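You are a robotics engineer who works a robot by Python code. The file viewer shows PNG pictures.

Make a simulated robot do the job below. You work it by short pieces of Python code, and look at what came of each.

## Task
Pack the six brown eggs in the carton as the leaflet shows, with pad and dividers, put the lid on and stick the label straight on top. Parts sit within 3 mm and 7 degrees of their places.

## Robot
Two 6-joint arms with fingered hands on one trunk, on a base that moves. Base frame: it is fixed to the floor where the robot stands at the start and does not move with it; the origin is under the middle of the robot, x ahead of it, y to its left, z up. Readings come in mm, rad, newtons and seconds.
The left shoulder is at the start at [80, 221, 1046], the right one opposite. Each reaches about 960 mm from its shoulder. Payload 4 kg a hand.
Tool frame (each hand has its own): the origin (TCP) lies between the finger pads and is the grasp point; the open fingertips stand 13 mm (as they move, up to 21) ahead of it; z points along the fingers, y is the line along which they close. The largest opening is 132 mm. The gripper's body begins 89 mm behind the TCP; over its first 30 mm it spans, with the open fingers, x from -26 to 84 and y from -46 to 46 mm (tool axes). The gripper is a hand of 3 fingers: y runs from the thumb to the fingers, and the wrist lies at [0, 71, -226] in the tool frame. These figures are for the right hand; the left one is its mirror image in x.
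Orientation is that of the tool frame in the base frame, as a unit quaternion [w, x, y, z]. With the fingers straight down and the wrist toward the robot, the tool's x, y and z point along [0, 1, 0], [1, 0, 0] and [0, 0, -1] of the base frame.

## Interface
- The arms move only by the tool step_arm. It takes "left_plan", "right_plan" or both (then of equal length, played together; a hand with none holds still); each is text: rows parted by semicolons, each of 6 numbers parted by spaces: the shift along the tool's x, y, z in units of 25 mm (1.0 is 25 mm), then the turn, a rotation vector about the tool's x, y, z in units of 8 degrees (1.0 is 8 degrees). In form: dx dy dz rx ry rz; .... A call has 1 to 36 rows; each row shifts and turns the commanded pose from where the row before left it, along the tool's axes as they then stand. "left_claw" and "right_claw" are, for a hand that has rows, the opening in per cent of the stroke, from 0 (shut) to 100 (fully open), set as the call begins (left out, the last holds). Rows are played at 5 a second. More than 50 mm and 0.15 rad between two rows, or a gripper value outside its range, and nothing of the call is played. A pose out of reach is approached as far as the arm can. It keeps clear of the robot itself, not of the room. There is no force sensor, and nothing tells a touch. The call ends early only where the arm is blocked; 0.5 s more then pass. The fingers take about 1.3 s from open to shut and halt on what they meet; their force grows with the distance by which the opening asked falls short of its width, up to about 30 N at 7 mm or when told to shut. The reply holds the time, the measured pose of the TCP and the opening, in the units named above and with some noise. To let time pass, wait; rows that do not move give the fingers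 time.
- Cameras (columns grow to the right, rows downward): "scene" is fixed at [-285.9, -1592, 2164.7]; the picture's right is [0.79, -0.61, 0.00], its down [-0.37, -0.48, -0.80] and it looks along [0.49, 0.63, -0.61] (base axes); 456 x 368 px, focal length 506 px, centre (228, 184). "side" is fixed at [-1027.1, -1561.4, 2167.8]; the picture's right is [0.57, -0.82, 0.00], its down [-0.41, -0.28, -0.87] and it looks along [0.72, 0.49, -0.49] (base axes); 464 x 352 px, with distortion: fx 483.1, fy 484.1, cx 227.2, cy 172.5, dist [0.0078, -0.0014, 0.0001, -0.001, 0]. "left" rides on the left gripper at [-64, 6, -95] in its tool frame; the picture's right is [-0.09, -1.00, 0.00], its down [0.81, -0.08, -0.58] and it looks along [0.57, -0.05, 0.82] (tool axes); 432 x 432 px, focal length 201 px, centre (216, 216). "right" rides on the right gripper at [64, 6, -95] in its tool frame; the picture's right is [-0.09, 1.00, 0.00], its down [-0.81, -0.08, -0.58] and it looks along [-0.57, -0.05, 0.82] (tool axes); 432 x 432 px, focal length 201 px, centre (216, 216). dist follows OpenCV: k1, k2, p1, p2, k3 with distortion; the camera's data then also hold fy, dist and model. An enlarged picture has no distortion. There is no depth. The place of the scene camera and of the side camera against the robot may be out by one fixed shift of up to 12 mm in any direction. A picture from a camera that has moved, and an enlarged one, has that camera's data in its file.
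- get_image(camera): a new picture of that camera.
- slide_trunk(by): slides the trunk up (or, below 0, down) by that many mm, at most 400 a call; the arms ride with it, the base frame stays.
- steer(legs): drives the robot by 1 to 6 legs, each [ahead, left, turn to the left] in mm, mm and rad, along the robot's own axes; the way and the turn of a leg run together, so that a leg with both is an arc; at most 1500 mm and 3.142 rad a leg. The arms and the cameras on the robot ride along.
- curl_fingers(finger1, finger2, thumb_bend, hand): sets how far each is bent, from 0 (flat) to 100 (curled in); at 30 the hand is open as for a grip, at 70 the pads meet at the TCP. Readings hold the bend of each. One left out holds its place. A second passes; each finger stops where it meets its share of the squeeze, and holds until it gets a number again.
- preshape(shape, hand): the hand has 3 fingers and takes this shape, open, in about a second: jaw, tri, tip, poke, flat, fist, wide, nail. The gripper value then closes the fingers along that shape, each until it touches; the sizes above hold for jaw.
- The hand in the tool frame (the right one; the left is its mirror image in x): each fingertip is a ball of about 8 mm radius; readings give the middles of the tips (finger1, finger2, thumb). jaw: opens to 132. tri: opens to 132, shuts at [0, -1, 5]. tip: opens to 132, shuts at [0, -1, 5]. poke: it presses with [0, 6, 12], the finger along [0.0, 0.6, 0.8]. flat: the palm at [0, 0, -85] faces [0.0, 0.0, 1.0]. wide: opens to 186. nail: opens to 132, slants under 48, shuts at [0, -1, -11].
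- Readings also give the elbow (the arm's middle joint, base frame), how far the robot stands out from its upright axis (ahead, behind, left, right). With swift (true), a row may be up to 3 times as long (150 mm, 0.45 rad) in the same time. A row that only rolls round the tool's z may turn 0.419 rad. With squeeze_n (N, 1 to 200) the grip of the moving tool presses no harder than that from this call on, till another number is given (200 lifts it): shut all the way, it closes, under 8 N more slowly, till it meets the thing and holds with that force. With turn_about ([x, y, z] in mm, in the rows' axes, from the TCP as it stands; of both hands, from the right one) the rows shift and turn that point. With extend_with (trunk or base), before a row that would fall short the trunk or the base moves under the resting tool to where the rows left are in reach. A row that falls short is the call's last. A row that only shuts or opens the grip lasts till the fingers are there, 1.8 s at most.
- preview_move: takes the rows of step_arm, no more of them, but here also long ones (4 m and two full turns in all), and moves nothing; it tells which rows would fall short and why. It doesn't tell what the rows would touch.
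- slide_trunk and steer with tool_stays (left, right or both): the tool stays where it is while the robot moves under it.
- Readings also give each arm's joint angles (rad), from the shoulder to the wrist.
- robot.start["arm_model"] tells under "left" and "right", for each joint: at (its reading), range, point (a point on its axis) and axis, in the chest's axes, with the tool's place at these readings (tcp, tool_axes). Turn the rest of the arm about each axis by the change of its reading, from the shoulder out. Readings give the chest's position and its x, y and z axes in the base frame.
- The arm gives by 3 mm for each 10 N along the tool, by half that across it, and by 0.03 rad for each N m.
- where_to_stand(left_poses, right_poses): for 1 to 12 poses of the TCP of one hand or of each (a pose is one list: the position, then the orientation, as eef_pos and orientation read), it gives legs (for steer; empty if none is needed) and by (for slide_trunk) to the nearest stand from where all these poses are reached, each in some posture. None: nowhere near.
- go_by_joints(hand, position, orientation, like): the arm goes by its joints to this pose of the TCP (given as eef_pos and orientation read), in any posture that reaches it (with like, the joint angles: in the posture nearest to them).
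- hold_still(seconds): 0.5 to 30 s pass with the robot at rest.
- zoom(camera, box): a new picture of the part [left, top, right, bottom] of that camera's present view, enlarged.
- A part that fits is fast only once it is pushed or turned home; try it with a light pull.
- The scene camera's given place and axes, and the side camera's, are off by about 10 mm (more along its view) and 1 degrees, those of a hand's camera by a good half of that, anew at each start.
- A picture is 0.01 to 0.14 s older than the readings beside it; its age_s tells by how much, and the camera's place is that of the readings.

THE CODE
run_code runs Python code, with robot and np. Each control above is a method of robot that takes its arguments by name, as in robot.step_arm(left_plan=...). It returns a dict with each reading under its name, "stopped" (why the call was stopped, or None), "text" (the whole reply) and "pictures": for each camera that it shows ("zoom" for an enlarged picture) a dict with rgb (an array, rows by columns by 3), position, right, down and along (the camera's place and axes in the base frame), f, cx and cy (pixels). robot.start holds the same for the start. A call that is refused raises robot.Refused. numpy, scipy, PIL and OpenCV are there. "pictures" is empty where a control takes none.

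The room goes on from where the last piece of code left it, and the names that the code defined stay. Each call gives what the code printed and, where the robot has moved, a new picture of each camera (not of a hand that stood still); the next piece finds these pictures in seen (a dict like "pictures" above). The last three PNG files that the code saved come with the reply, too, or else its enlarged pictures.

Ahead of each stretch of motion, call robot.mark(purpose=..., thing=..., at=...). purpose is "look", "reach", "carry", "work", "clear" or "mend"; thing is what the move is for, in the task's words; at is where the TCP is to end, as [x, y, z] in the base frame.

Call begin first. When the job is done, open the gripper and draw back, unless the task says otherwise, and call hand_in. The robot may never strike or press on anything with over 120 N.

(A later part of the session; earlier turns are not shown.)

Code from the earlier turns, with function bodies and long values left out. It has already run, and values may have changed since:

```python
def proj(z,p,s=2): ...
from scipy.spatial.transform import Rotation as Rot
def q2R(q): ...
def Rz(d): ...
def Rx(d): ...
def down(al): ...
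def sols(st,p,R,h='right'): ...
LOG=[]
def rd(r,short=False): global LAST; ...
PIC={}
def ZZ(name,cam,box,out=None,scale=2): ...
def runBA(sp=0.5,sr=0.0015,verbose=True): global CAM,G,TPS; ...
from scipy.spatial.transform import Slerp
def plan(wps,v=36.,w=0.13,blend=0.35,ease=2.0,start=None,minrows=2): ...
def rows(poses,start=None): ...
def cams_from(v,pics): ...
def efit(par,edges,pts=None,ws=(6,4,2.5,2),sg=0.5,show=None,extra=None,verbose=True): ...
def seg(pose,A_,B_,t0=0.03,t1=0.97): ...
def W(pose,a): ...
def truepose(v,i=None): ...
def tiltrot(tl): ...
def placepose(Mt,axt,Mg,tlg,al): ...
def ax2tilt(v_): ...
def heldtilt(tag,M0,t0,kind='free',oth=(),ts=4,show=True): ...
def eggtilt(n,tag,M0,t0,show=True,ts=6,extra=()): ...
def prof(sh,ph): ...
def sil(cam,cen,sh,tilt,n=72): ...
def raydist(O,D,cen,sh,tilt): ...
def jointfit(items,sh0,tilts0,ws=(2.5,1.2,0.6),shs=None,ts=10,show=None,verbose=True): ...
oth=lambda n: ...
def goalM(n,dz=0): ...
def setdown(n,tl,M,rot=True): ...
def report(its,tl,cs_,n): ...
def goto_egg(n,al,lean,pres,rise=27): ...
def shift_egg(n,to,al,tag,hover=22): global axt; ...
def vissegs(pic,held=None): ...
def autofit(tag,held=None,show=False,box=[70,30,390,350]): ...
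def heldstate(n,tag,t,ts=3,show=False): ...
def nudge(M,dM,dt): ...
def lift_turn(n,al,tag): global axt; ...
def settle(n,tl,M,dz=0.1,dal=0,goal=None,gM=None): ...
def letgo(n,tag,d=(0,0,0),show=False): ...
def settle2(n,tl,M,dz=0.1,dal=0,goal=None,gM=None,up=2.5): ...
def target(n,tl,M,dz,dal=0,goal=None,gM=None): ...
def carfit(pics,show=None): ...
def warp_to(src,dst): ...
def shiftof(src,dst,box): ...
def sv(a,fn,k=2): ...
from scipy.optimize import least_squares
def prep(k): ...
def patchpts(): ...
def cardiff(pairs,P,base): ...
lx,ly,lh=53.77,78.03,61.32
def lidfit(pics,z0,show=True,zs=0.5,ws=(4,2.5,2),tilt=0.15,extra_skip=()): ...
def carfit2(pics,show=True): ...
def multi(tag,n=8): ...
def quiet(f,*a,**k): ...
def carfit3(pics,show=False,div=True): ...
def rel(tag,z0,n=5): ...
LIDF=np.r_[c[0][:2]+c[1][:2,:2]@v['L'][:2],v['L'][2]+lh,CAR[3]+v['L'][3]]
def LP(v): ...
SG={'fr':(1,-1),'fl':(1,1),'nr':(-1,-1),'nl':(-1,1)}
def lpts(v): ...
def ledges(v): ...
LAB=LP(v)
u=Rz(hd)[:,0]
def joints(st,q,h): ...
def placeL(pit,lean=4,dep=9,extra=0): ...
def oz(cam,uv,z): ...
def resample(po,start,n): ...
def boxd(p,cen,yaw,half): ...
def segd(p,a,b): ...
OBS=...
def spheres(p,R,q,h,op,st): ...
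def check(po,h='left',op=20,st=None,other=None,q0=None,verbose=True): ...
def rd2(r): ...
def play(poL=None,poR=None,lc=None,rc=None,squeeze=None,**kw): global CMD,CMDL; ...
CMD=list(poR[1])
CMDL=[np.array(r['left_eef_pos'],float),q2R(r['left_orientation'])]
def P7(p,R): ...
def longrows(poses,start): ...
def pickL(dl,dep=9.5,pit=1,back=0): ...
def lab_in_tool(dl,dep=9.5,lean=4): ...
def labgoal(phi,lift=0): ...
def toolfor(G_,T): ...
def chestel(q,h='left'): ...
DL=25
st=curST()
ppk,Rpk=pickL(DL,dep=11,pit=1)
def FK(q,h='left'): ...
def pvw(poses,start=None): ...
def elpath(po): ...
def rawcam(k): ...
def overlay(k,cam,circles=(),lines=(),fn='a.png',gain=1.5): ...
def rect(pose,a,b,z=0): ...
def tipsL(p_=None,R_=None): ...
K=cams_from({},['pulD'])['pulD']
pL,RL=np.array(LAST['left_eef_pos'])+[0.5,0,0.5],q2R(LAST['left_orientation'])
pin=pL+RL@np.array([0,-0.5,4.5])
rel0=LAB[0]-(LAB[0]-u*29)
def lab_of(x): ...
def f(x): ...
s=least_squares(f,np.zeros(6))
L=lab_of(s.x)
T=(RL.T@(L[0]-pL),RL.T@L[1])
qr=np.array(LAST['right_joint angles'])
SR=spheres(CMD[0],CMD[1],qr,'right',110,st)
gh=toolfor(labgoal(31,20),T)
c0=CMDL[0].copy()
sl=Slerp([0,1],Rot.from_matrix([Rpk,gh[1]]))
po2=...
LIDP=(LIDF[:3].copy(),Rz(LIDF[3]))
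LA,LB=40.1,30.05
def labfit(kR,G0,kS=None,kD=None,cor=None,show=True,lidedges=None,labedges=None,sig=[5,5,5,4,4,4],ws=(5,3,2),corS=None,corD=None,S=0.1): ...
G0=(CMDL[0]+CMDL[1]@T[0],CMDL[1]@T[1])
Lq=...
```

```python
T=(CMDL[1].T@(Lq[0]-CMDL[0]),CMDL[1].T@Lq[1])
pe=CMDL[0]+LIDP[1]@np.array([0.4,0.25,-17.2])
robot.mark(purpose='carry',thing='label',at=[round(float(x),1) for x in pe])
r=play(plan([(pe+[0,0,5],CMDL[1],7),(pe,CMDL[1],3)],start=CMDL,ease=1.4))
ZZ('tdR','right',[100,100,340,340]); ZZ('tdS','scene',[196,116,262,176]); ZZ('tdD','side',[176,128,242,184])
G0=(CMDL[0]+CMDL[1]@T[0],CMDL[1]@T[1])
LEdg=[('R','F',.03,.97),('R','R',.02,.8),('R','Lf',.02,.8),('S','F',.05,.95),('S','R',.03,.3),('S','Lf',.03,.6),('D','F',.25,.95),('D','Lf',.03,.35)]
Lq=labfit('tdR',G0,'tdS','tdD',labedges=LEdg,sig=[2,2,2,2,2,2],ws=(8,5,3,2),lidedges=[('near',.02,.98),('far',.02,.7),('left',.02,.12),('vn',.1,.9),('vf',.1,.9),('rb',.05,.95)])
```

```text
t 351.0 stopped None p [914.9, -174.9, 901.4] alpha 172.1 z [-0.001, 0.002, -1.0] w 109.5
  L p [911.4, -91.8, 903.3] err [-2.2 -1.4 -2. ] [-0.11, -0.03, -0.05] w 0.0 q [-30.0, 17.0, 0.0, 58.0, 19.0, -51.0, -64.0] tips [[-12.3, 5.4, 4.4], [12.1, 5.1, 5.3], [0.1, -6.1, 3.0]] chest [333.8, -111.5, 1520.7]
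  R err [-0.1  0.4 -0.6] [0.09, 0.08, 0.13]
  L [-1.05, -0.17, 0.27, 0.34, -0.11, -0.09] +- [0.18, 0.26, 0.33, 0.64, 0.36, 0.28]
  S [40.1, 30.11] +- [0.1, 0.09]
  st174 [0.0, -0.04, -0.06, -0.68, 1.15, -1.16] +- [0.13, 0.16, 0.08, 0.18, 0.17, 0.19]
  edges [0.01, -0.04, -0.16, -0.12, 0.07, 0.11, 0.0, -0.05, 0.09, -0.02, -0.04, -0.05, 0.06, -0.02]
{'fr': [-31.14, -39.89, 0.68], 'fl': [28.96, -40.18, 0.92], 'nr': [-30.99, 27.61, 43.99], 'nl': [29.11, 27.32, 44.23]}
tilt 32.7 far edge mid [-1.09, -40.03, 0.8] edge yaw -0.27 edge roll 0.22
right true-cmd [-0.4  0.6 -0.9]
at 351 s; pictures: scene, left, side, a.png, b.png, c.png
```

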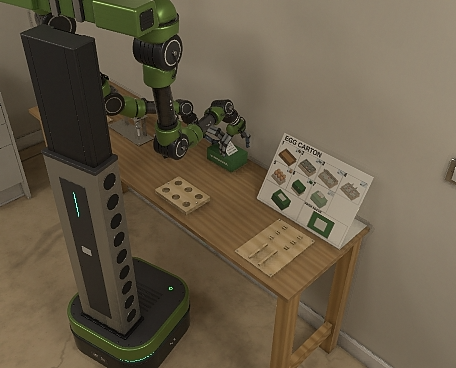

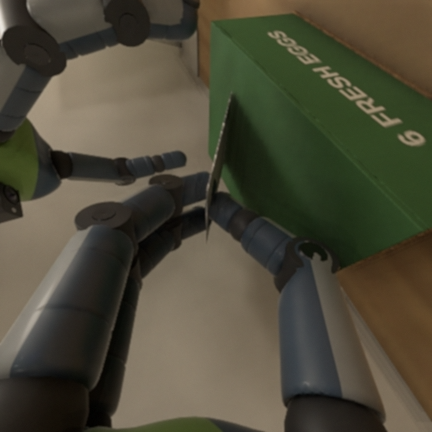

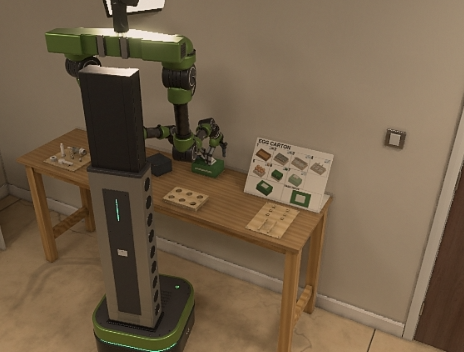

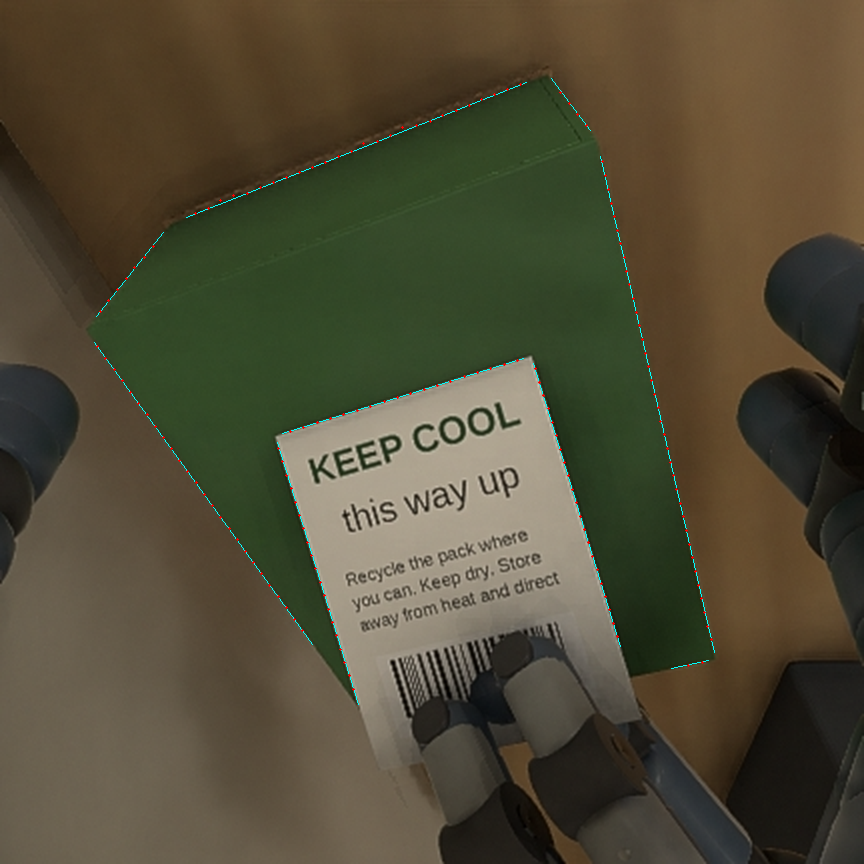

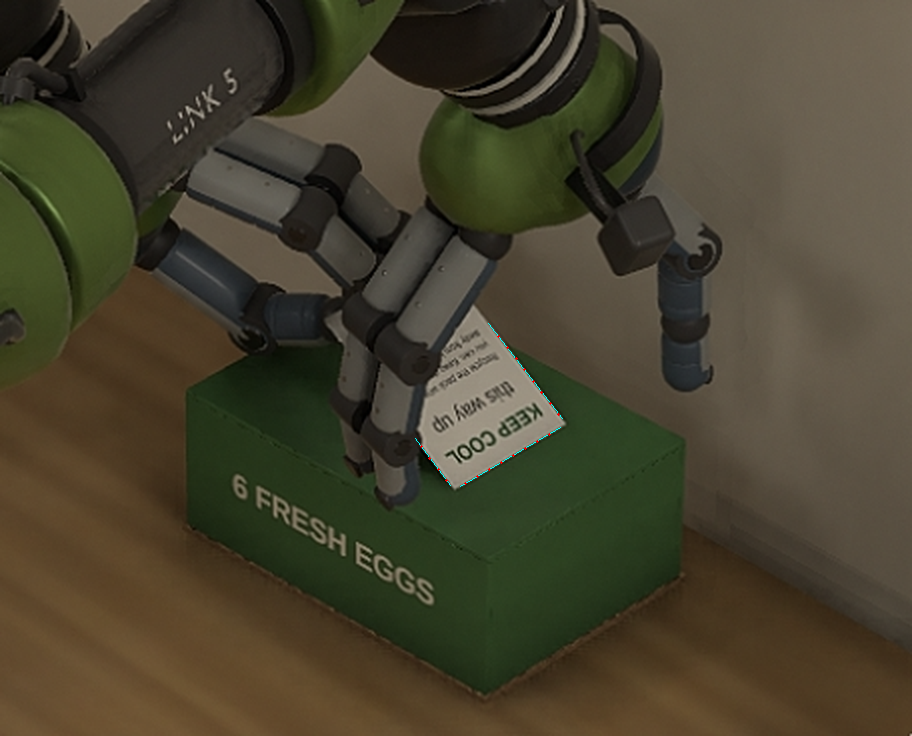

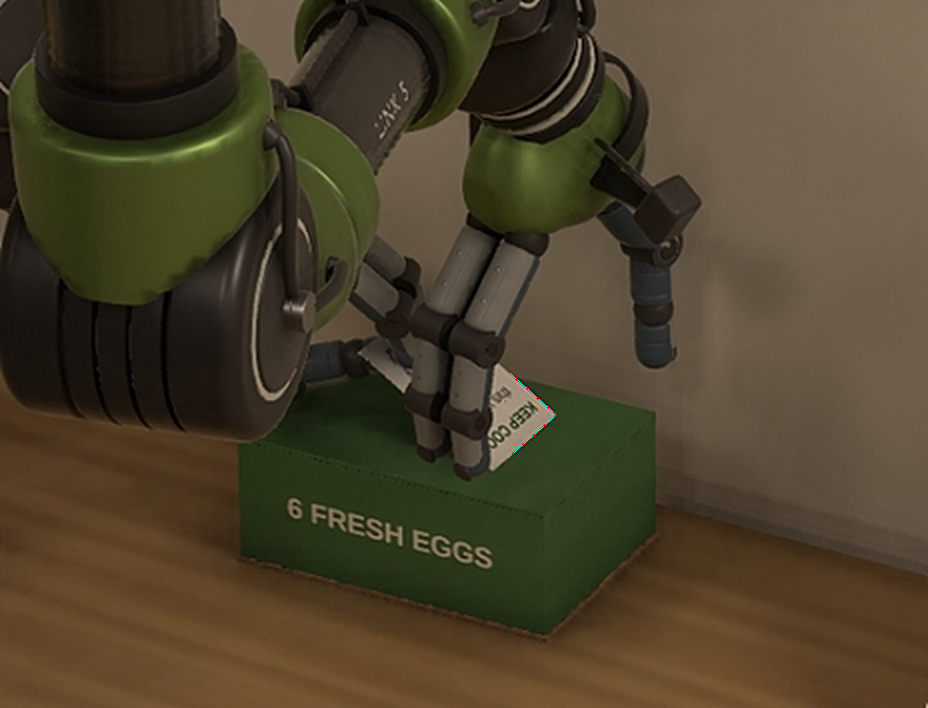

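```python
T=(CMDL[1].T@(Lq[0]-CMDL[0]),CMDL[1].T@Lq[1])
offR=TPS[len(LOG)-1][0]-CMD[0]
Rpr=tiltrot(LIDP[1][:2,:2]@np.array([0,3.]))@down(172)
F2=np.array([-12,6.5,5.])
def pressat(x,y,h,R=None,tip=None): 
    R=Rpr if R is None else R; return W(LIDP,(x,y,h))-R@(F2 if tip is None else tip)-offR,R
pa=pressat(0,-35,14.0+6)
print(pa[0],CMD[0],[LIDP[1].T@(pa[0]+offR+Rpr@np.array(t_)-LIDP[0]) for t_ in ((12,6.5,5),(-12,6.5,5),(0,-7,4))])
ql=np.array(LAST['left_joint angles']); SLs=spheres(CMDL[0],CMDL[1],ql,'left',0,st)
poR=[(CMD[0],CMD[1])]*0+plan([(CMD[0]+(pa[0]-CMD[0])*[.6,.6,.1],Rpr,3),(pa[0],Rpr,5)],ease=1.5)
check(poR,'right',np.clip(110-20*np.arange(len(poR)),0,110),other=SLs); check([pressat(0,-33.5,7)],'right',0,other=SLs)
poL=plan([(CMDL[0]+LIDP[1]@np.array([1.2,0.1,0.3]),CMDL[1],1)],start=CMDL,ease=1.0)
print(len(poR),len(poL))
t_=robot.preview_move(right_plan='; '.join(rows(poR+[pressat(0,-34,8)])))['text']; print(t_[:200])
```

```text
[ 928.1 -160.4  890.9] [ 915.  -175.3  902. ] [array([ -6.5, -58.1,  21.2]), array([ -0., -35.,  20.]), array([  9.7, -50.1,  21.8])]
right 9 rows; joint margin (25, 5, 0) q [-1.0, 3.0, 88.0, -25.0, -58.0, -144.0] {'table': (76, 'f', 8), 'disp': (210, 'f', 0), 'bar': (280, 'fd', 0), 'shelf': (388, 'wrist', 8), 'pump': (363, 'wrist', 8), 'lid': (13, 'f', 8), 'wall': (14, 'tm', 2), 'other': (23, 'fd', 'f', 8)}
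right 1 rows; joint margin (30, 5, 0) q [-1.0, 3.0, 85.0, -26.0, -56.0, -142.0] {'table': (63, 'f', 0), 'disp': (209, 'fm', 0), 'bar': (292, 'fm', 0), 'shelf': (381, 'wrist', 0), 'pump': (358, 'wrist', 0), 'lid': (0, 'f', 0), 'wall': (34, 'tm', 0), 'other': (18, 'fm', 'f', 0)}
9 3
every row is in reach
right fingertips at the last pose, as now bent (base frame): [[863.0, -162.0, 873.0], [866.0, -138.0, 872.0], [992.0, -168.0, 876.0]]
at 352 s; pictures: scene, side
```

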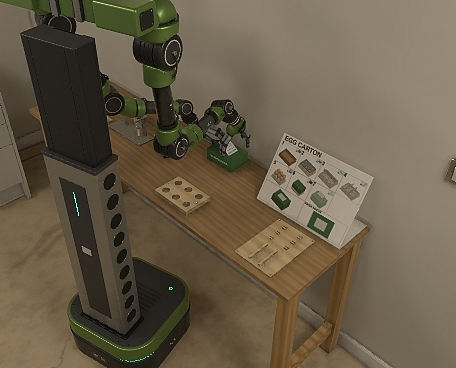

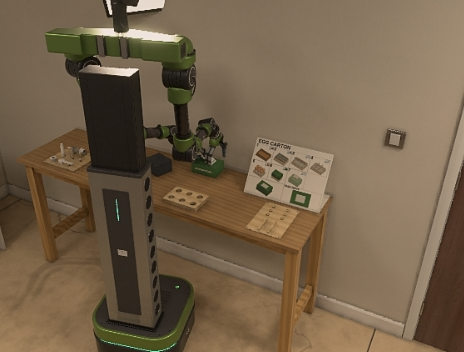

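```python
robot.mark(purpose='reach',thing='label',at=[round(float(x),1) for x in pressat(0,-35,13)[0]])
r=play(poL,poR,rc=0)
print(r['right_fingertips'])
ZZ('prR','right',[60,100,340,380],out='a.png'); ZZ('prS','scene',[200,122,256,170],out='b.png'); ZZ('prL','left',[130,60,330,260],out='c.png')
```

```text
t 355.6 stopped None p [928.5, -158.1, 891.0] alpha 172.2 z [0.008, -0.054, -0.998] w 16.7
  L p [912.6, -91.6, 904.3] err [-2.1 -1.4 -1.3] [-0.11, -0.03, -0.05] w 0.0 q [-30.0, 18.0, 0.0, 58.0, 19.0, -50.0, -64.0] tips [[-12.3, 5.4, 4.4], [12.1, 5.1, 5.3], [0.1, -6.1, 3.0]] chest [333.8, -111.4, 1520.7]
  R err [0.4 2.3 0.1] [-0.14, -0.03, 0.13]
[[12.3, 17.9, 5.4], [-12.1, 16.1, 4.9], [-0.2, -16.7, 5.3]]
at 356 s; pictures: scene, right, side, a.png, b.png, c.png
```

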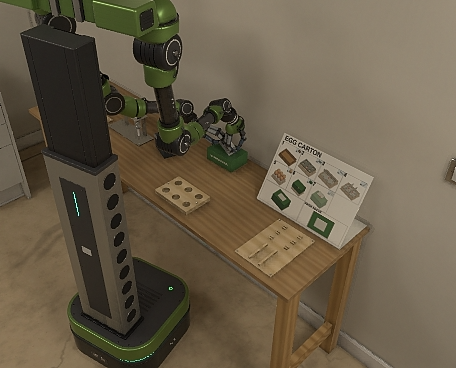

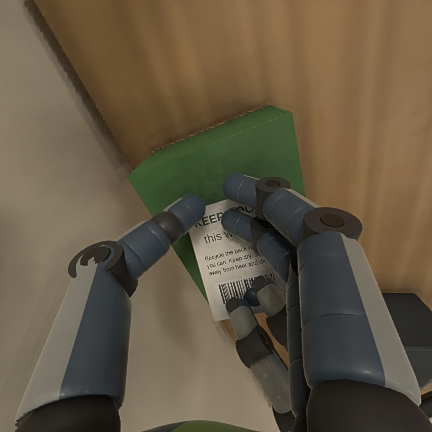

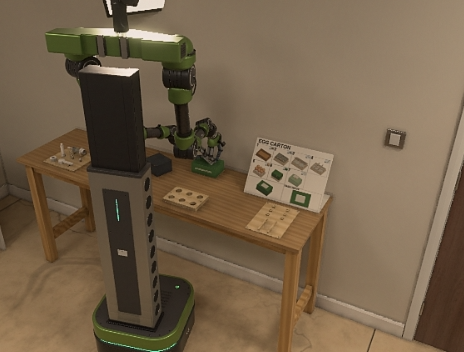

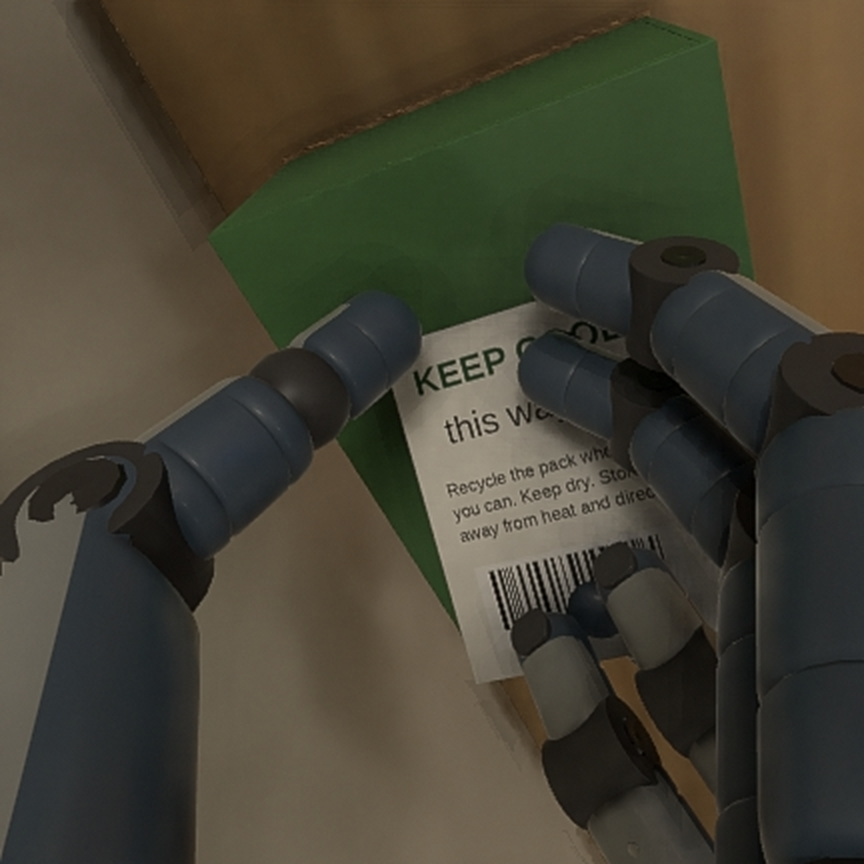

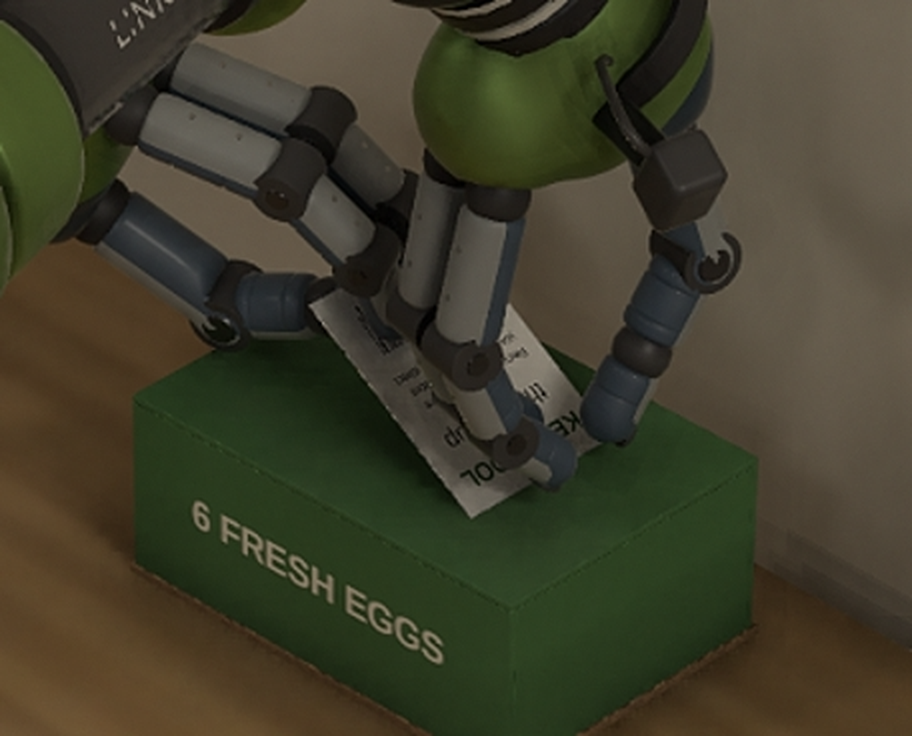

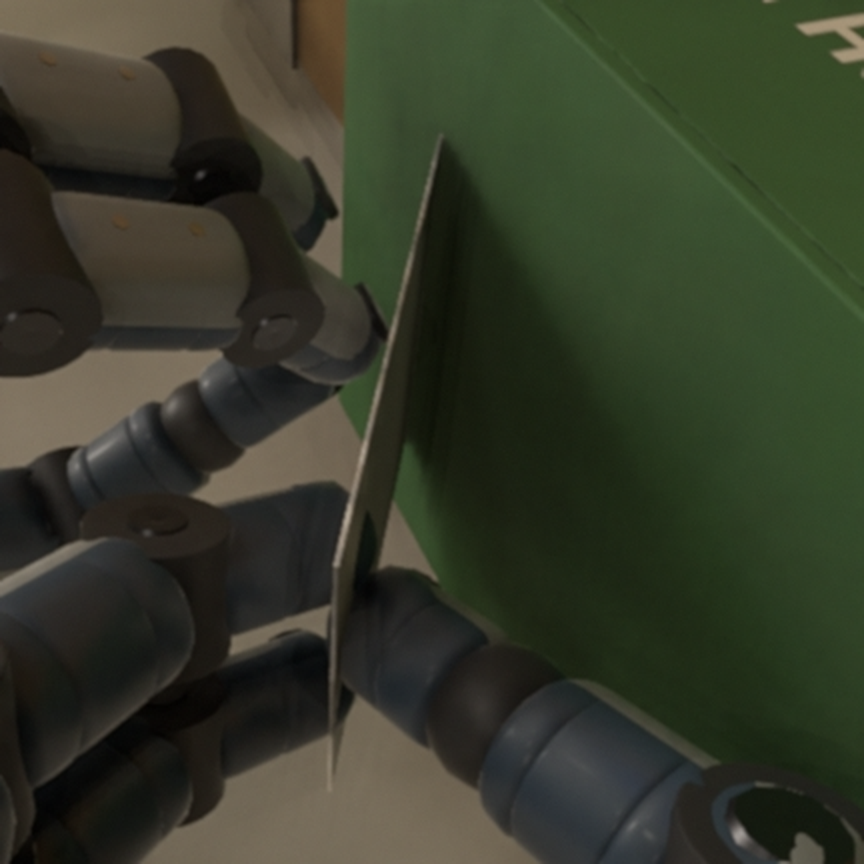

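```python
r=robot.get_image(camera='right'); print({k:r[k] for k in r if k in ('time_s','right_gripper_width','right_fingertips','right_eef_pos')})
ZZ('prR','right',[60,80,340,360]); ZZ('prS','scene',[200,122,256,170]); ZZ('prL','left',[170,80,290,200])
G0=(CMDL[0]+CMDL[1]@T[0],CMDL[1]@T[1])
LidE=[('near',.02,.25),('far',.02,.2),('far',.45,.75),('vn',.1,.9),('vf',.1,.9),('rb',.05,.95),('right',0.05,0.95)]
Lq=labfit('prR',G0,'prS',None,labedges=[('R','Lf',.3,.8),('S','F',.03,.25),('S','R',.03,.85)],sig=[1.5,.7,.5,1,.5,.7],ws=(8,5,3,2),lidedges=LidE)
sv(PIC['prL']['rgb']*1.6,'c.png')
```

```text
{}
  L [0.3, 0.16, -0.38, 0.02, -0.56, -0.7] +- [0.37, 0.52, 0.52, 0.76, 0.58, 0.56]
  S [40.1, 30.13] +- [0.1, 0.13]
  st175 [0.14, 0.08, -0.12, -1.01, 0.78, -1.29] +- [0.11, 0.23, 0.07, 0.19, 0.1, 0.15]
  edges [-0.09, -0.05, 0.02, -0.18, -0.01, -0.01, 0.25, 0.07, 0.03, -0.12]
{'fr': [-29.84, -39.25, 0.29], 'fl': [30.25, -40.27, 1.12], 'nr': [-29.28, 28.23, 43.63], 'nl': [30.8, 27.21, 44.45]}
tilt 32.7 far edge mid [0.2, -39.76, 0.71] edge yaw -0.98 edge roll 0.79
right true-cmd [ 0.   0.7 -1.2]
at 356 s; pictures: a.png, b.png, c.png
```

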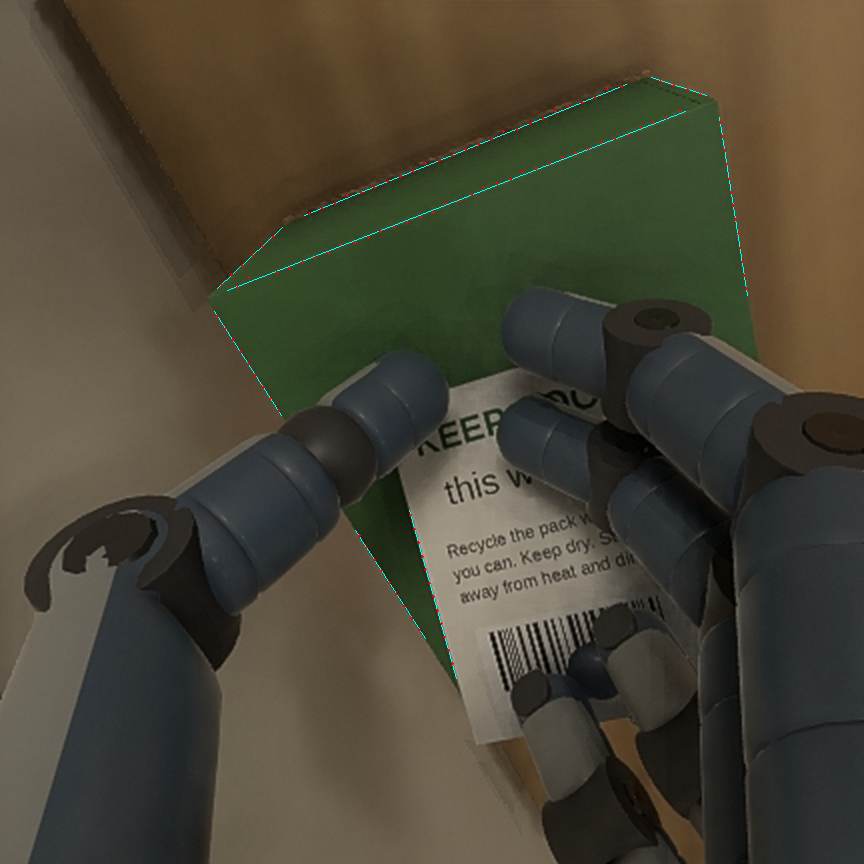

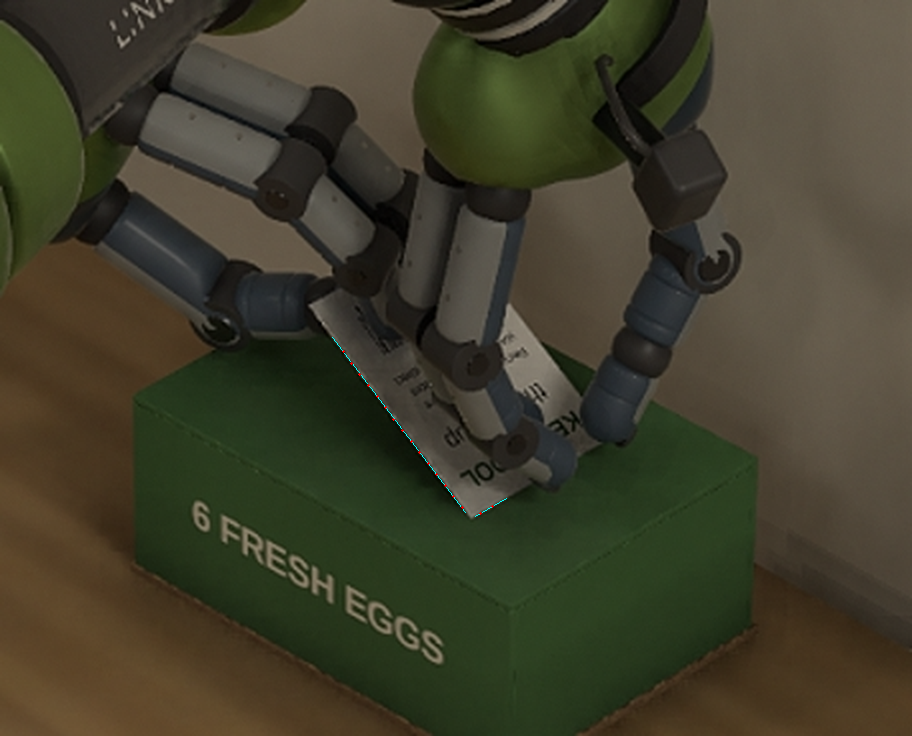

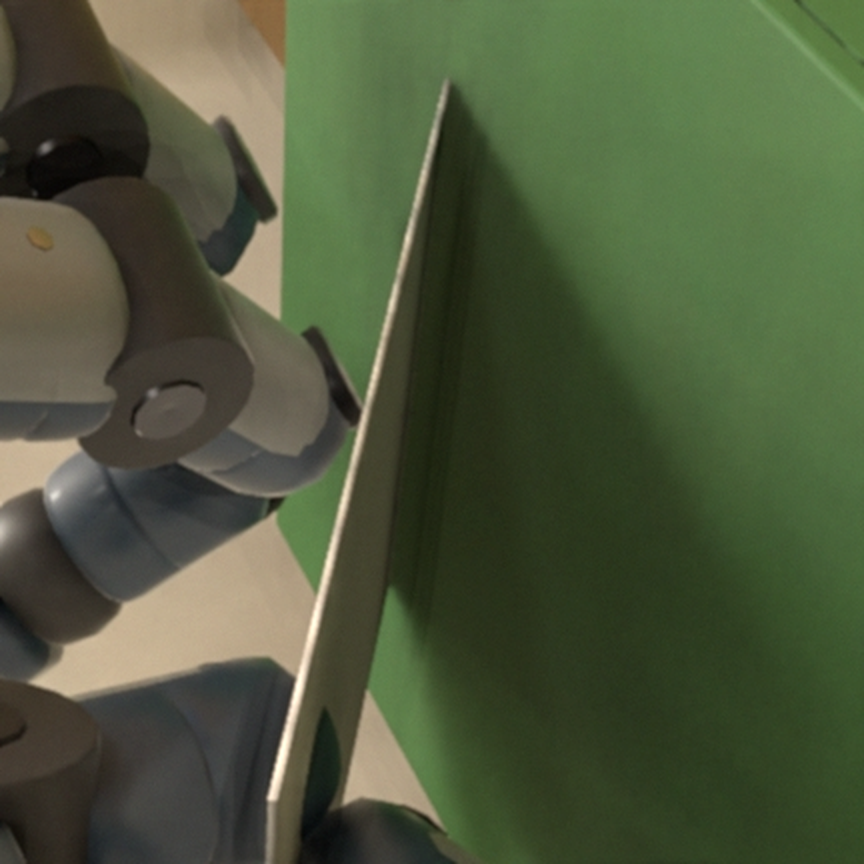

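```python
z=robot.zoom(camera='right',box=[160,150,260,250]); print(z['text'][:500]); 
import time; time.sleep(1.5)
z2=robot.zoom(camera='right',box=[160,150,260,250]); print(z2['text'][:300])
sv(np.hstack([z['pictures']['zoom']['rgb'],z2['pictures']['zoom']['rgb']])*1.6,'a.png',1)
```

```text
4.32 times; it has an f, cx and cy of its own
4.32 times; it has an f, cx and cy of its own
at 356 s; pictures: a.png
```

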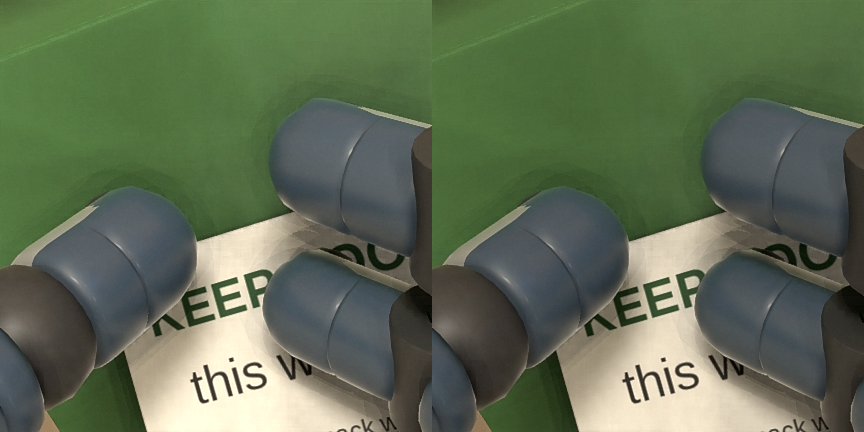

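```python
offR=TPS[len(LOG)-1][0]-CMD[0]
pe=pressat(0,-34.5,12.3)
robot.mark(purpose='work',thing='label',at=[round(float(x),1) for x in pe[0]])
poR=[tuple(CMD)]+plan([(pe[0],pe[1],3)],ease=1.2)
r=play(None,poR); print(r['right_fingertips'])
ZZ('p2R','right',[60,80,340,360]); ZZ('p2S','scene',[200,122,256,170]); ZZ('p2L','left',[170,80,290,200])
Lq=labfit('p2R',Lq,'p2S',None,labedges=[('R','Lf',.2,.8),('R','F',.75,.95),('S','F',.03,.25),('S','R',.03,.85)],sig=[1.5,1,.5,1,.5,1],ws=(8,5,3,2),lidedges=LidE)
sv(PIC['p2L']['rgb']*1.6,'c.png')
p_,R_=TPS[len(LOG)-1]; print([(LIDP[1].T@(p_+R_@np.array(t_)-LIDP[0])).round(1).tolist() for t_ in r['right_fingertips']])
```

```text
t 357.4 stopped None p [928.2, -159.6, 884.4] alpha 172.2 z [0.008, -0.052, -0.999] w 0.0
  L p [912.4, -91.5, 904.4] err [-2.3 -1.3 -1.2] [-0.21, -0.08, 0.08] w 0.0 q [-30.0, 18.0, 0.0, 58.0, 19.0, -50.0, -64.0] tips [[-12.3, 5.4, 4.4], [12.1, 5.1, 5.3], [-0.2, -7.4, 3.1]] chest [333.4, -111.5, 1520.7]
  R err [0.5 0.4 0.9] [0.02, -0.04, 0.14]
[[12.1, 5.2, 3.9], [-11.9, 3.1, 4.1], [-0.1, -3.2, 2.7]]
  L [0.03, 0.36, -0.07, 0.09, -0.12, 0.26] +- [0.32, 0.39, 0.42, 0.58, 0.38, 0.39]
  S [40.1, 30.06] +- [0.1, 0.09]
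  st176 [0.38, 0.01, -0.04, -0.71, 0.8, -1.08] +- [0.1, 0.21, 0.07, 0.16, 0.09, 0.14]
  edges [0.06, -0.13, 0.11, 0.2, -0.13, 0.0, -0.35, 0.01, -0.7, 0.08, -0.0]
{'fr': [-29.61, -39.0, 0.11], 'fl': [30.48, -39.75, 1.06], 'nr': [-29.46, 28.42, 43.56], 'nl': [30.63, 27.67, 44.5]}
tilt 32.8 far edge mid [0.43, -39.37, 0.59] edge yaw -0.71 edge roll 0.90
right true-cmd [-0.3  0.   0. ]
[[-5.7, -58.6, 15.7], [2.7, -36.1, 14.5], [5.7, -49.0, 16.5]]
at 357 s; pictures: scene, right, side, a.png, b.png, c.png
```

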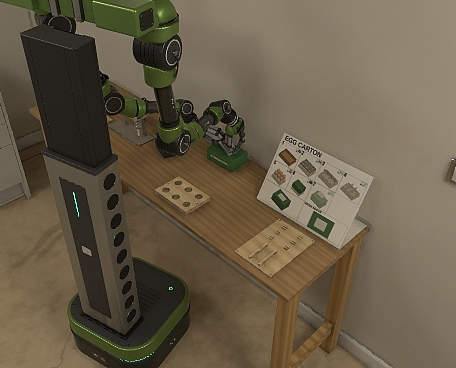

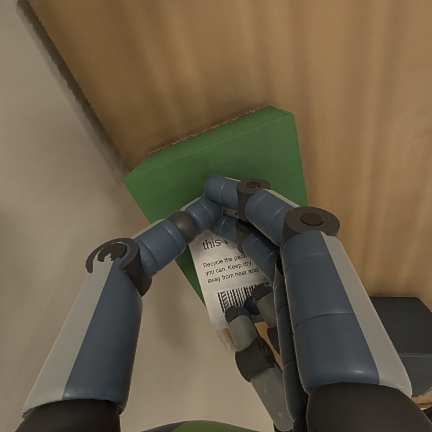

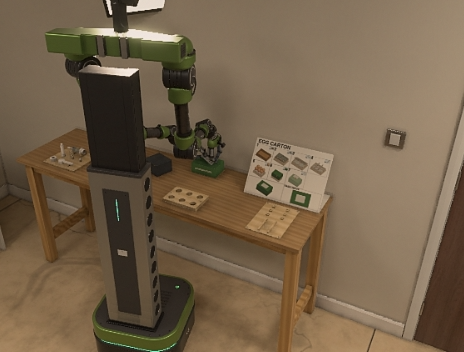

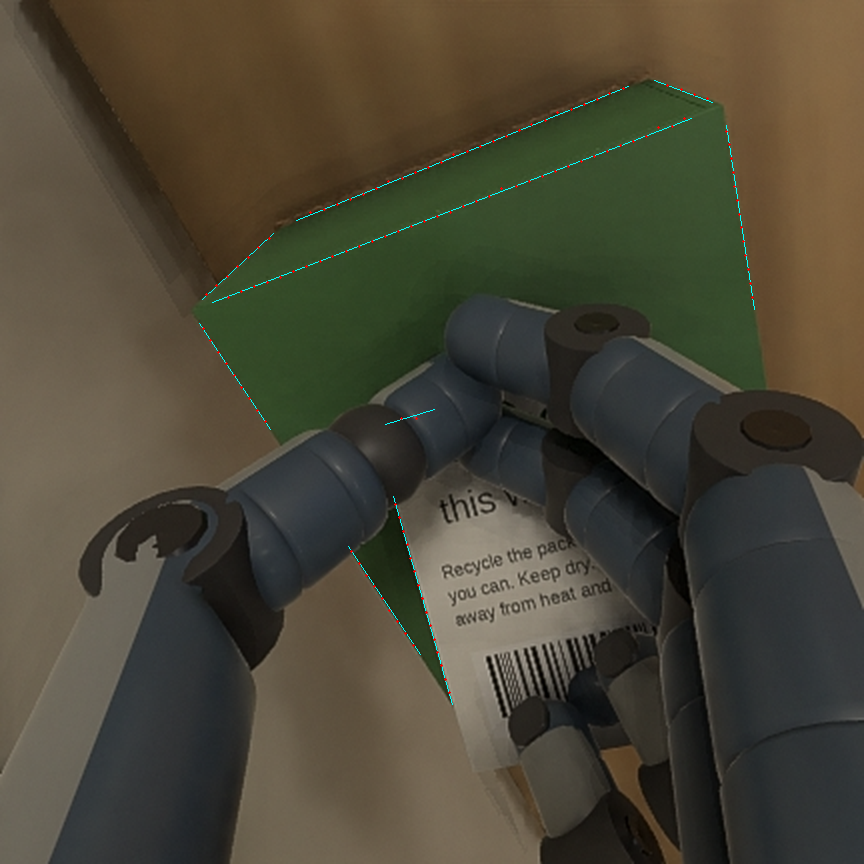

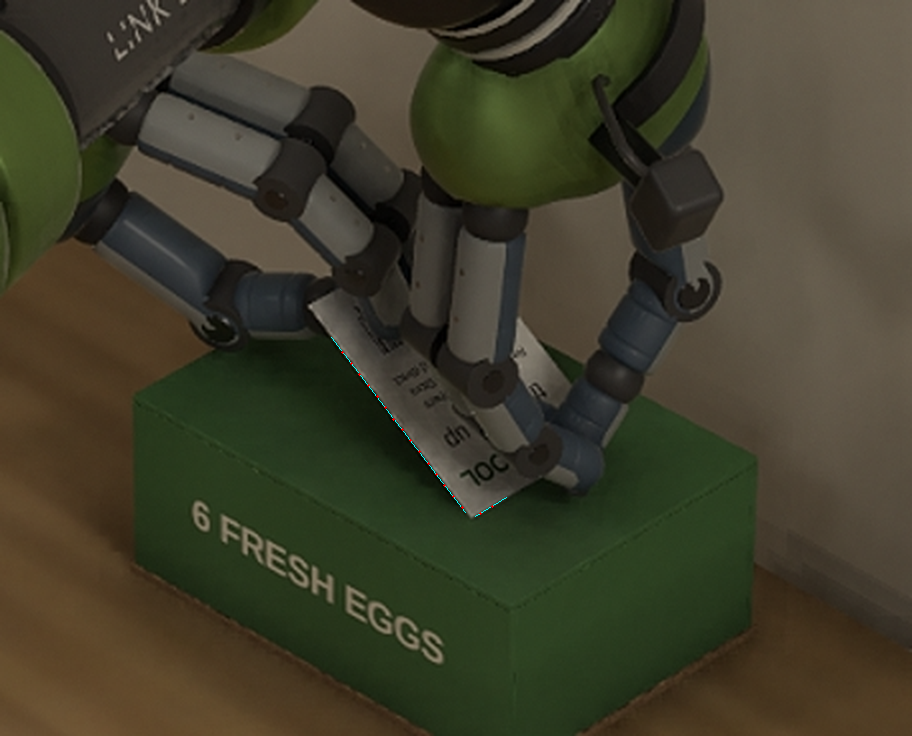

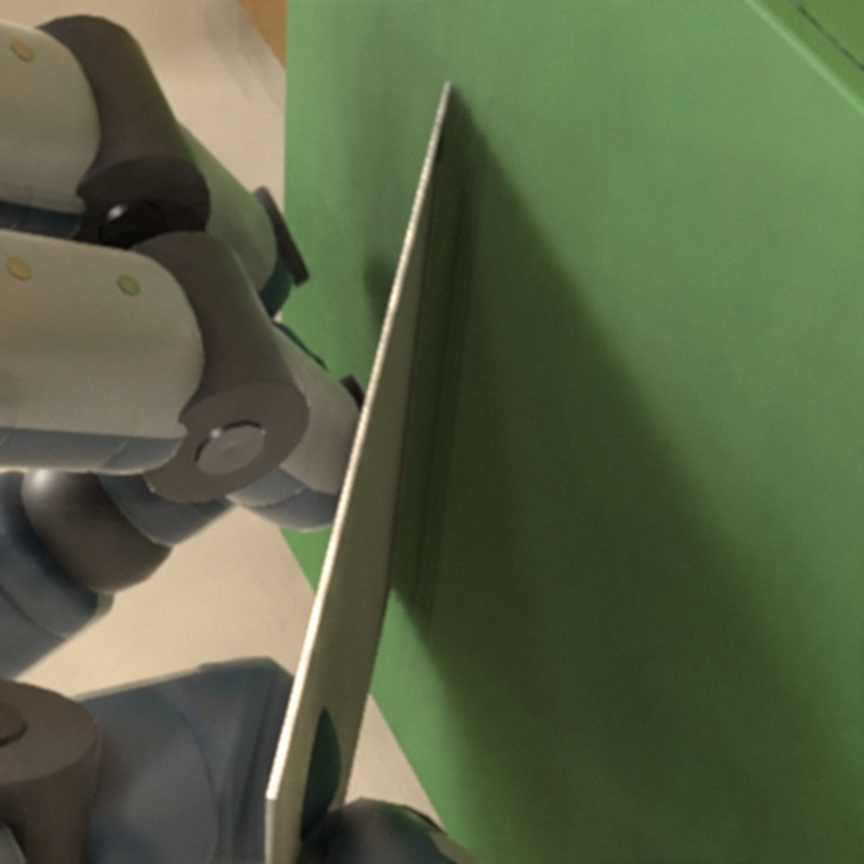

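```python
r=play(None,plan([(CMD[0]+LIDP[1]@np.array([0,0.9,-2.0]),CMD[1],2)],ease=1.0)); print(r['right_fingertips'])
ZZ('p3R','right',[60,80,340,360]); ZZ('p3S','scene',[200,122,256,170])
Lq=labfit('p3R',Lq,'p3S',None,labedges=[('R','Lf',.2,.8),('S','F',.03,.25),('S','R',.03,.85)],sig=[1.5,1,.5,1,.5,1],ws=(5,3,2),lidedges=LidE,show=False)
p_,R_=TPS[len(LOG)-1]; print([(LIDP[1].T@(p_+R_@np.array(t_)-LIDP[0])).round(1).tolist() for t_ in r['right_fingertips']])
# left thumb in the lid frame, from the label it touches
offL=np.array(r['left_eef_pos'])+[0.5,0,0.5]-CMDL[0]; print('offL',offL)
th=CMDL[0]+offL+CMDL[1]@np.array([0,-6.3,3.5]); print('thumb lid',LIDP[1].T@(th-LIDP[0]),'in label',Lq[1].T@(th-Lq[0]))
TH=np.array([0,-13.0,4.])
def thumbat(x,y,h,dp):
    R=LIDP[1]@Rx(dp)@LIDP[1].T@CMDL[1]; return W(LIDP,(x,y,h))-R@TH-offL,R
t0=LIDP[1].T@(CMDL[0]+offL+CMDL[1]@TH-LIDP[0]); print('open thumb',t0, thumbat(*t0,10)[1][:,2])
wl=[thumbat(t0[0],t0[1]+2,t0[2]-5,6)+(3,),thumbat(t0[0],t0[1]+5,13,14)+(3,),thumbat(t0[0]-2,52,12.5,14)+(4.5,),thumbat(t0[0]-8,72,22,14)+(12,)]
poL=plan(wl,start=CMDL,w=0.06,ease=1.2)
SR=spheres(CMD[0],CMD[1],np.array(LAST['right_joint angles']),'right',0,st)
check([(p_+offL,R_) for p_,R_ in poL],op=9.4,other=SR)
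for p_,R_ in poL:
    S_=spheres(p_+offL,R_,np.array(LAST['left_joint angles']),'left',9.4,st); print((LIDP[1].T@(p_+offL+R_@TH-LIDP[0])).round(1),[(n,round(OBS['lid'](P)-r_,1)) for n,P,r_ in S_ if n in('t','td','tm')])
```

```text
t 358.2 stopped None p [927.7, -158.8, 884.7] alpha 172.2 z [0.008, -0.052, -0.999] w 0.0
  L p [912.4, -91.4, 904.5] err [-2.3 -1.2 -1.1] [-0.21, -0.08, 0.08] w 0.0 q [-30.0, 18.0, 0.0, 58.0, 19.0, -50.0, -64.0] tips [[-12.3, 5.4, 4.4], [12.1, 5.1, 5.3], [-0.2, -7.4, 3.1]] chest [335.0, -111.6, 1520.4]
  R err [0.2 0.3 3.2] [0.02, -0.04, 0.14]
[[12.1, 5.2, 3.9], [-11.9, 3.1, 4.1], [-0.1, -3.2, 2.7]]
  L [0.06, -0.07, 0.02, -0.12, 0.06, -0.06] +- [0.34, 0.53, 0.41, 0.75, 0.38, 0.53]
  S [40.1, 30.04] +- [0.1, 0.09]
  st177 [0.39, 0.06, -0.04, -0.45, 0.62, -1.65] +- [0.11, 0.22, 0.08, 0.16, 0.09, 0.14]
  edges [0.05, -0.05, 0.12, 0.16, -0.1, -0.07, -0.39, 0.02, 0.0, 0.02]
{'fr': [-29.61, -39.08, 0.24], 'fl': [30.48, -39.89, 1.12], 'nr': [-29.33, 28.42, 43.54], 'nl': [30.76, 27.61, 44.42]}
tilt 32.7 far edge mid [0.44, -39.49, 0.68] edge yaw -0.78 edge roll 0.84
right true-cmd [-0.1 -0.8  1.3]
[[-5.6, -58.5, 15.1], [2.9, -36.0, 13.8], [5.8, -49.0, 15.8]]
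offL [-1.8 -1.2 -0.6]
thumb lid [-0.9 21.5 33.7] in label [-29.   -1.6  -5.1]
open thumb [-0.4 23.9 27.4] [ 0.5 -0.7 -0.5]
left 14 rows; joint margin (55, 4, 13) q [-29.0, 14.0, 67.0, 3.0, -60.0, -59.0] {'table': (67, 'td', 10), 'disp': (57, 'body', 12), 'bar': (131, 'body', 13), 'shelf': (185, 'wrist', 0), 'pump': (130, 'fore', 0), 'lid': (3, 'td', 6), 'wall': (65, 'f', 5), 'other': (16, 'f', 'fm', 0)}
[-0.4 24.3 26.3] [('t', np.float64(18.0)), ('td', np.float64(11.8)), ('tm', np.float64(8.6))]
[-0.4 25.4 23.7] [('t', np.float64(15.4)), ('td', np.float64(10.4)), ('tm', np.float64(8.7))]
[-0.4 26.4 21. ] [('t', np.float64(12.7)), ('td', np.float64(8.8)), ('tm', np.float64(8.5))]
[-0.4 27.2 18.3] [('t', np.float64(10.0)), ('td', np.float64(7.0)), ('tm', np.float64(7.8))]
[-0.4 28.1 15.7] [('t', np.float64(7.4)), ('td', np.float64(5.2)), ('tm', np.float64(7.1))]
[-0.4 29.5 13.4] [('t', np.float64(5.1)), ('td', np.float64(3.7)), ('tm', np.float64(6.6))]
[-0.7 33.2 12.9] [('t', np.float64(4.6)), ('td', np.float64(3.3)), ('tm', np.float64(7.0))]
[-1.1 37.5 12.8] [('t', np.float64(4.5)), ('td', np.float64(3.2)), ('tm', np.float64(8.4))]
[-1.5 41.8 12.7] [('t', np.float64(4.4)), ('td', np.float64(3.1)), ('tm', np.float64(10.5))]
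[-1.9 46.1 12.6] [('t', np.float64(4.3)), ('td', np.float64(3.0)), ('tm', np.float64(13.2))]
[-2.3 50.5 12.7] [('t', np.float64(4.4)), ('td', np.float64(3.1)), ('tm', np.float64(16.5))]
[-4.2 58.2 15.5] [('t', np.float64(7.2)), ('td', np.float64(6.1)), ('tm', np.float64(24.3))]
[-7.2 67.9 20.1] [('t', np.float64(11.8)), ('td', np.float64(14.0)), ('tm', np.float64(34.9))]
[-8.4 72.  22. ] [('t', np.float64(13.7)), ('td', np.float64(17.8)), ('tm', np.float64(39.3))]
at 358 s; pictures: scene, side, 1302_zoom.png, 1303_zoom.png
```

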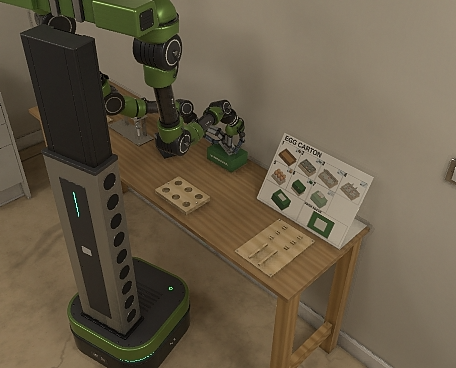

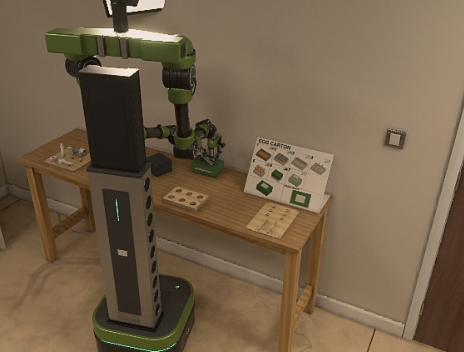

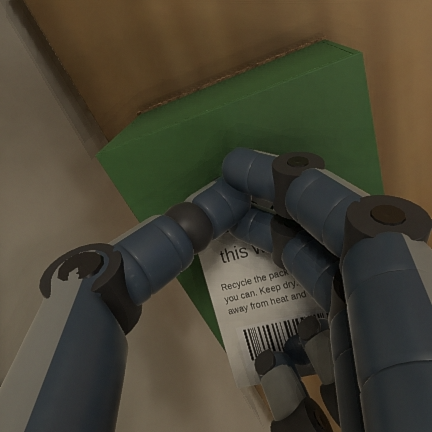

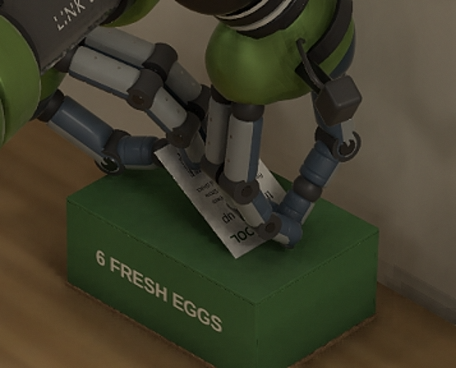

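```python
wl=[thumbat(t0[0],t0[1]+2,t0[2]-4.5,6)+(3,),thumbat(t0[0],t0[1]+5,15.3,14)+(3,),thumbat(t0[0]-1,52,15,14)+(4.5,),thumbat(t0[0]-8,74,26,14)+(12,)]
poL=[tuple(CMDL)]+plan(wl,start=CMDL,w=0.06,ease=1.2)
def hc(ph): ph=np.radians(ph); return 3.5*np.tan(ph)+9.1/np.cos(ph)
poR=[]
for p_,R_ in poL:
    x,y,h=LIDP[1].T@(p_+offL+R_@TH-LIDP[0]); h-=1.2; L_=np.hypot(y+39.1,h)
    ph=np.degrees(np.arctan2(h,y+39.1)+np.arcsin(8.3/L_))
    if y>39: ph*=max(0,1-(y-39)/11)
    poR.append((CMD[0]+LIDP[1]@np.array([0,-0.7,0.92*(hc(ph)-hc(32.7))]),CMD[1])); print(round(y,1),round(ph,1),(poR[-1][0]-CMD[0])[2].round(1),end=' | ')
t_=robot.preview_move(left_plan='; '.join(rows(poL,CMDL)),right_plan='; '.join(rows(poR)))['text']; print(t_[:120]); assert t_.startswith('every row')
robot.mark(purpose='work',thing='label',at=[round(float(x),1) for x in poR[-1][0]])
r=play(poL,poR,lc=7)
ZZ('p4R','right',[60,80,340,360],out='a.png'); ZZ('p4S','scene',[200,122,256,170],out='b.png'); ZZ('p4L','left',[130,60,330,260],out='c.png')
```

```text
23.9 29.6 -0.6 | 24.4 28.6 -0.7 | 25.5 26.2 -1.1 | 26.6 23.8 -1.4 | 27.7 21.3 -1.8 | 29.1 19.0 -2.1 | 32.8 17.6 -2.2 | 37.3 16.5 -2.3 | 41.8 11.6 -2.8 | 46.3 4.9 -3.3 | 51.1 0.0 -3.6 | 59.6 0.0 -3.6 | 69.7 0.0 -3.6 | 74.0 0.0 -3.6 | every row is in reach
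left fingertips at the last pose, as now bent (base frame): [[891.0, -57.0, 900.0], [912.0, -48.0,
t 362.0 stopped None p [928.5, -160.8, 877.1] alpha 172.2 z [0.008, -0.052, -0.999] w 0.0
  L p [898.2, -45.9, 902.3] err [-2.3 -1.2 -1. ] [-0.09, -0.2, -0.26] w 8.8 q [-29.0, 14.0, 0.0, 69.0, 3.0, -61.0, -60.0] tips [[-12.4, 11.9, 5.5], [12.4, 12.7, 4.9], [0.2, -12.7, 4.6]] chest [335.3, -111.4, 1520.3]
  R err [ 0.9 -1.  -0.8] [0.02, -0.04, 0.14]
at 362 s; pictures: scene, right, left, side, a.png, b.png, c.png
```

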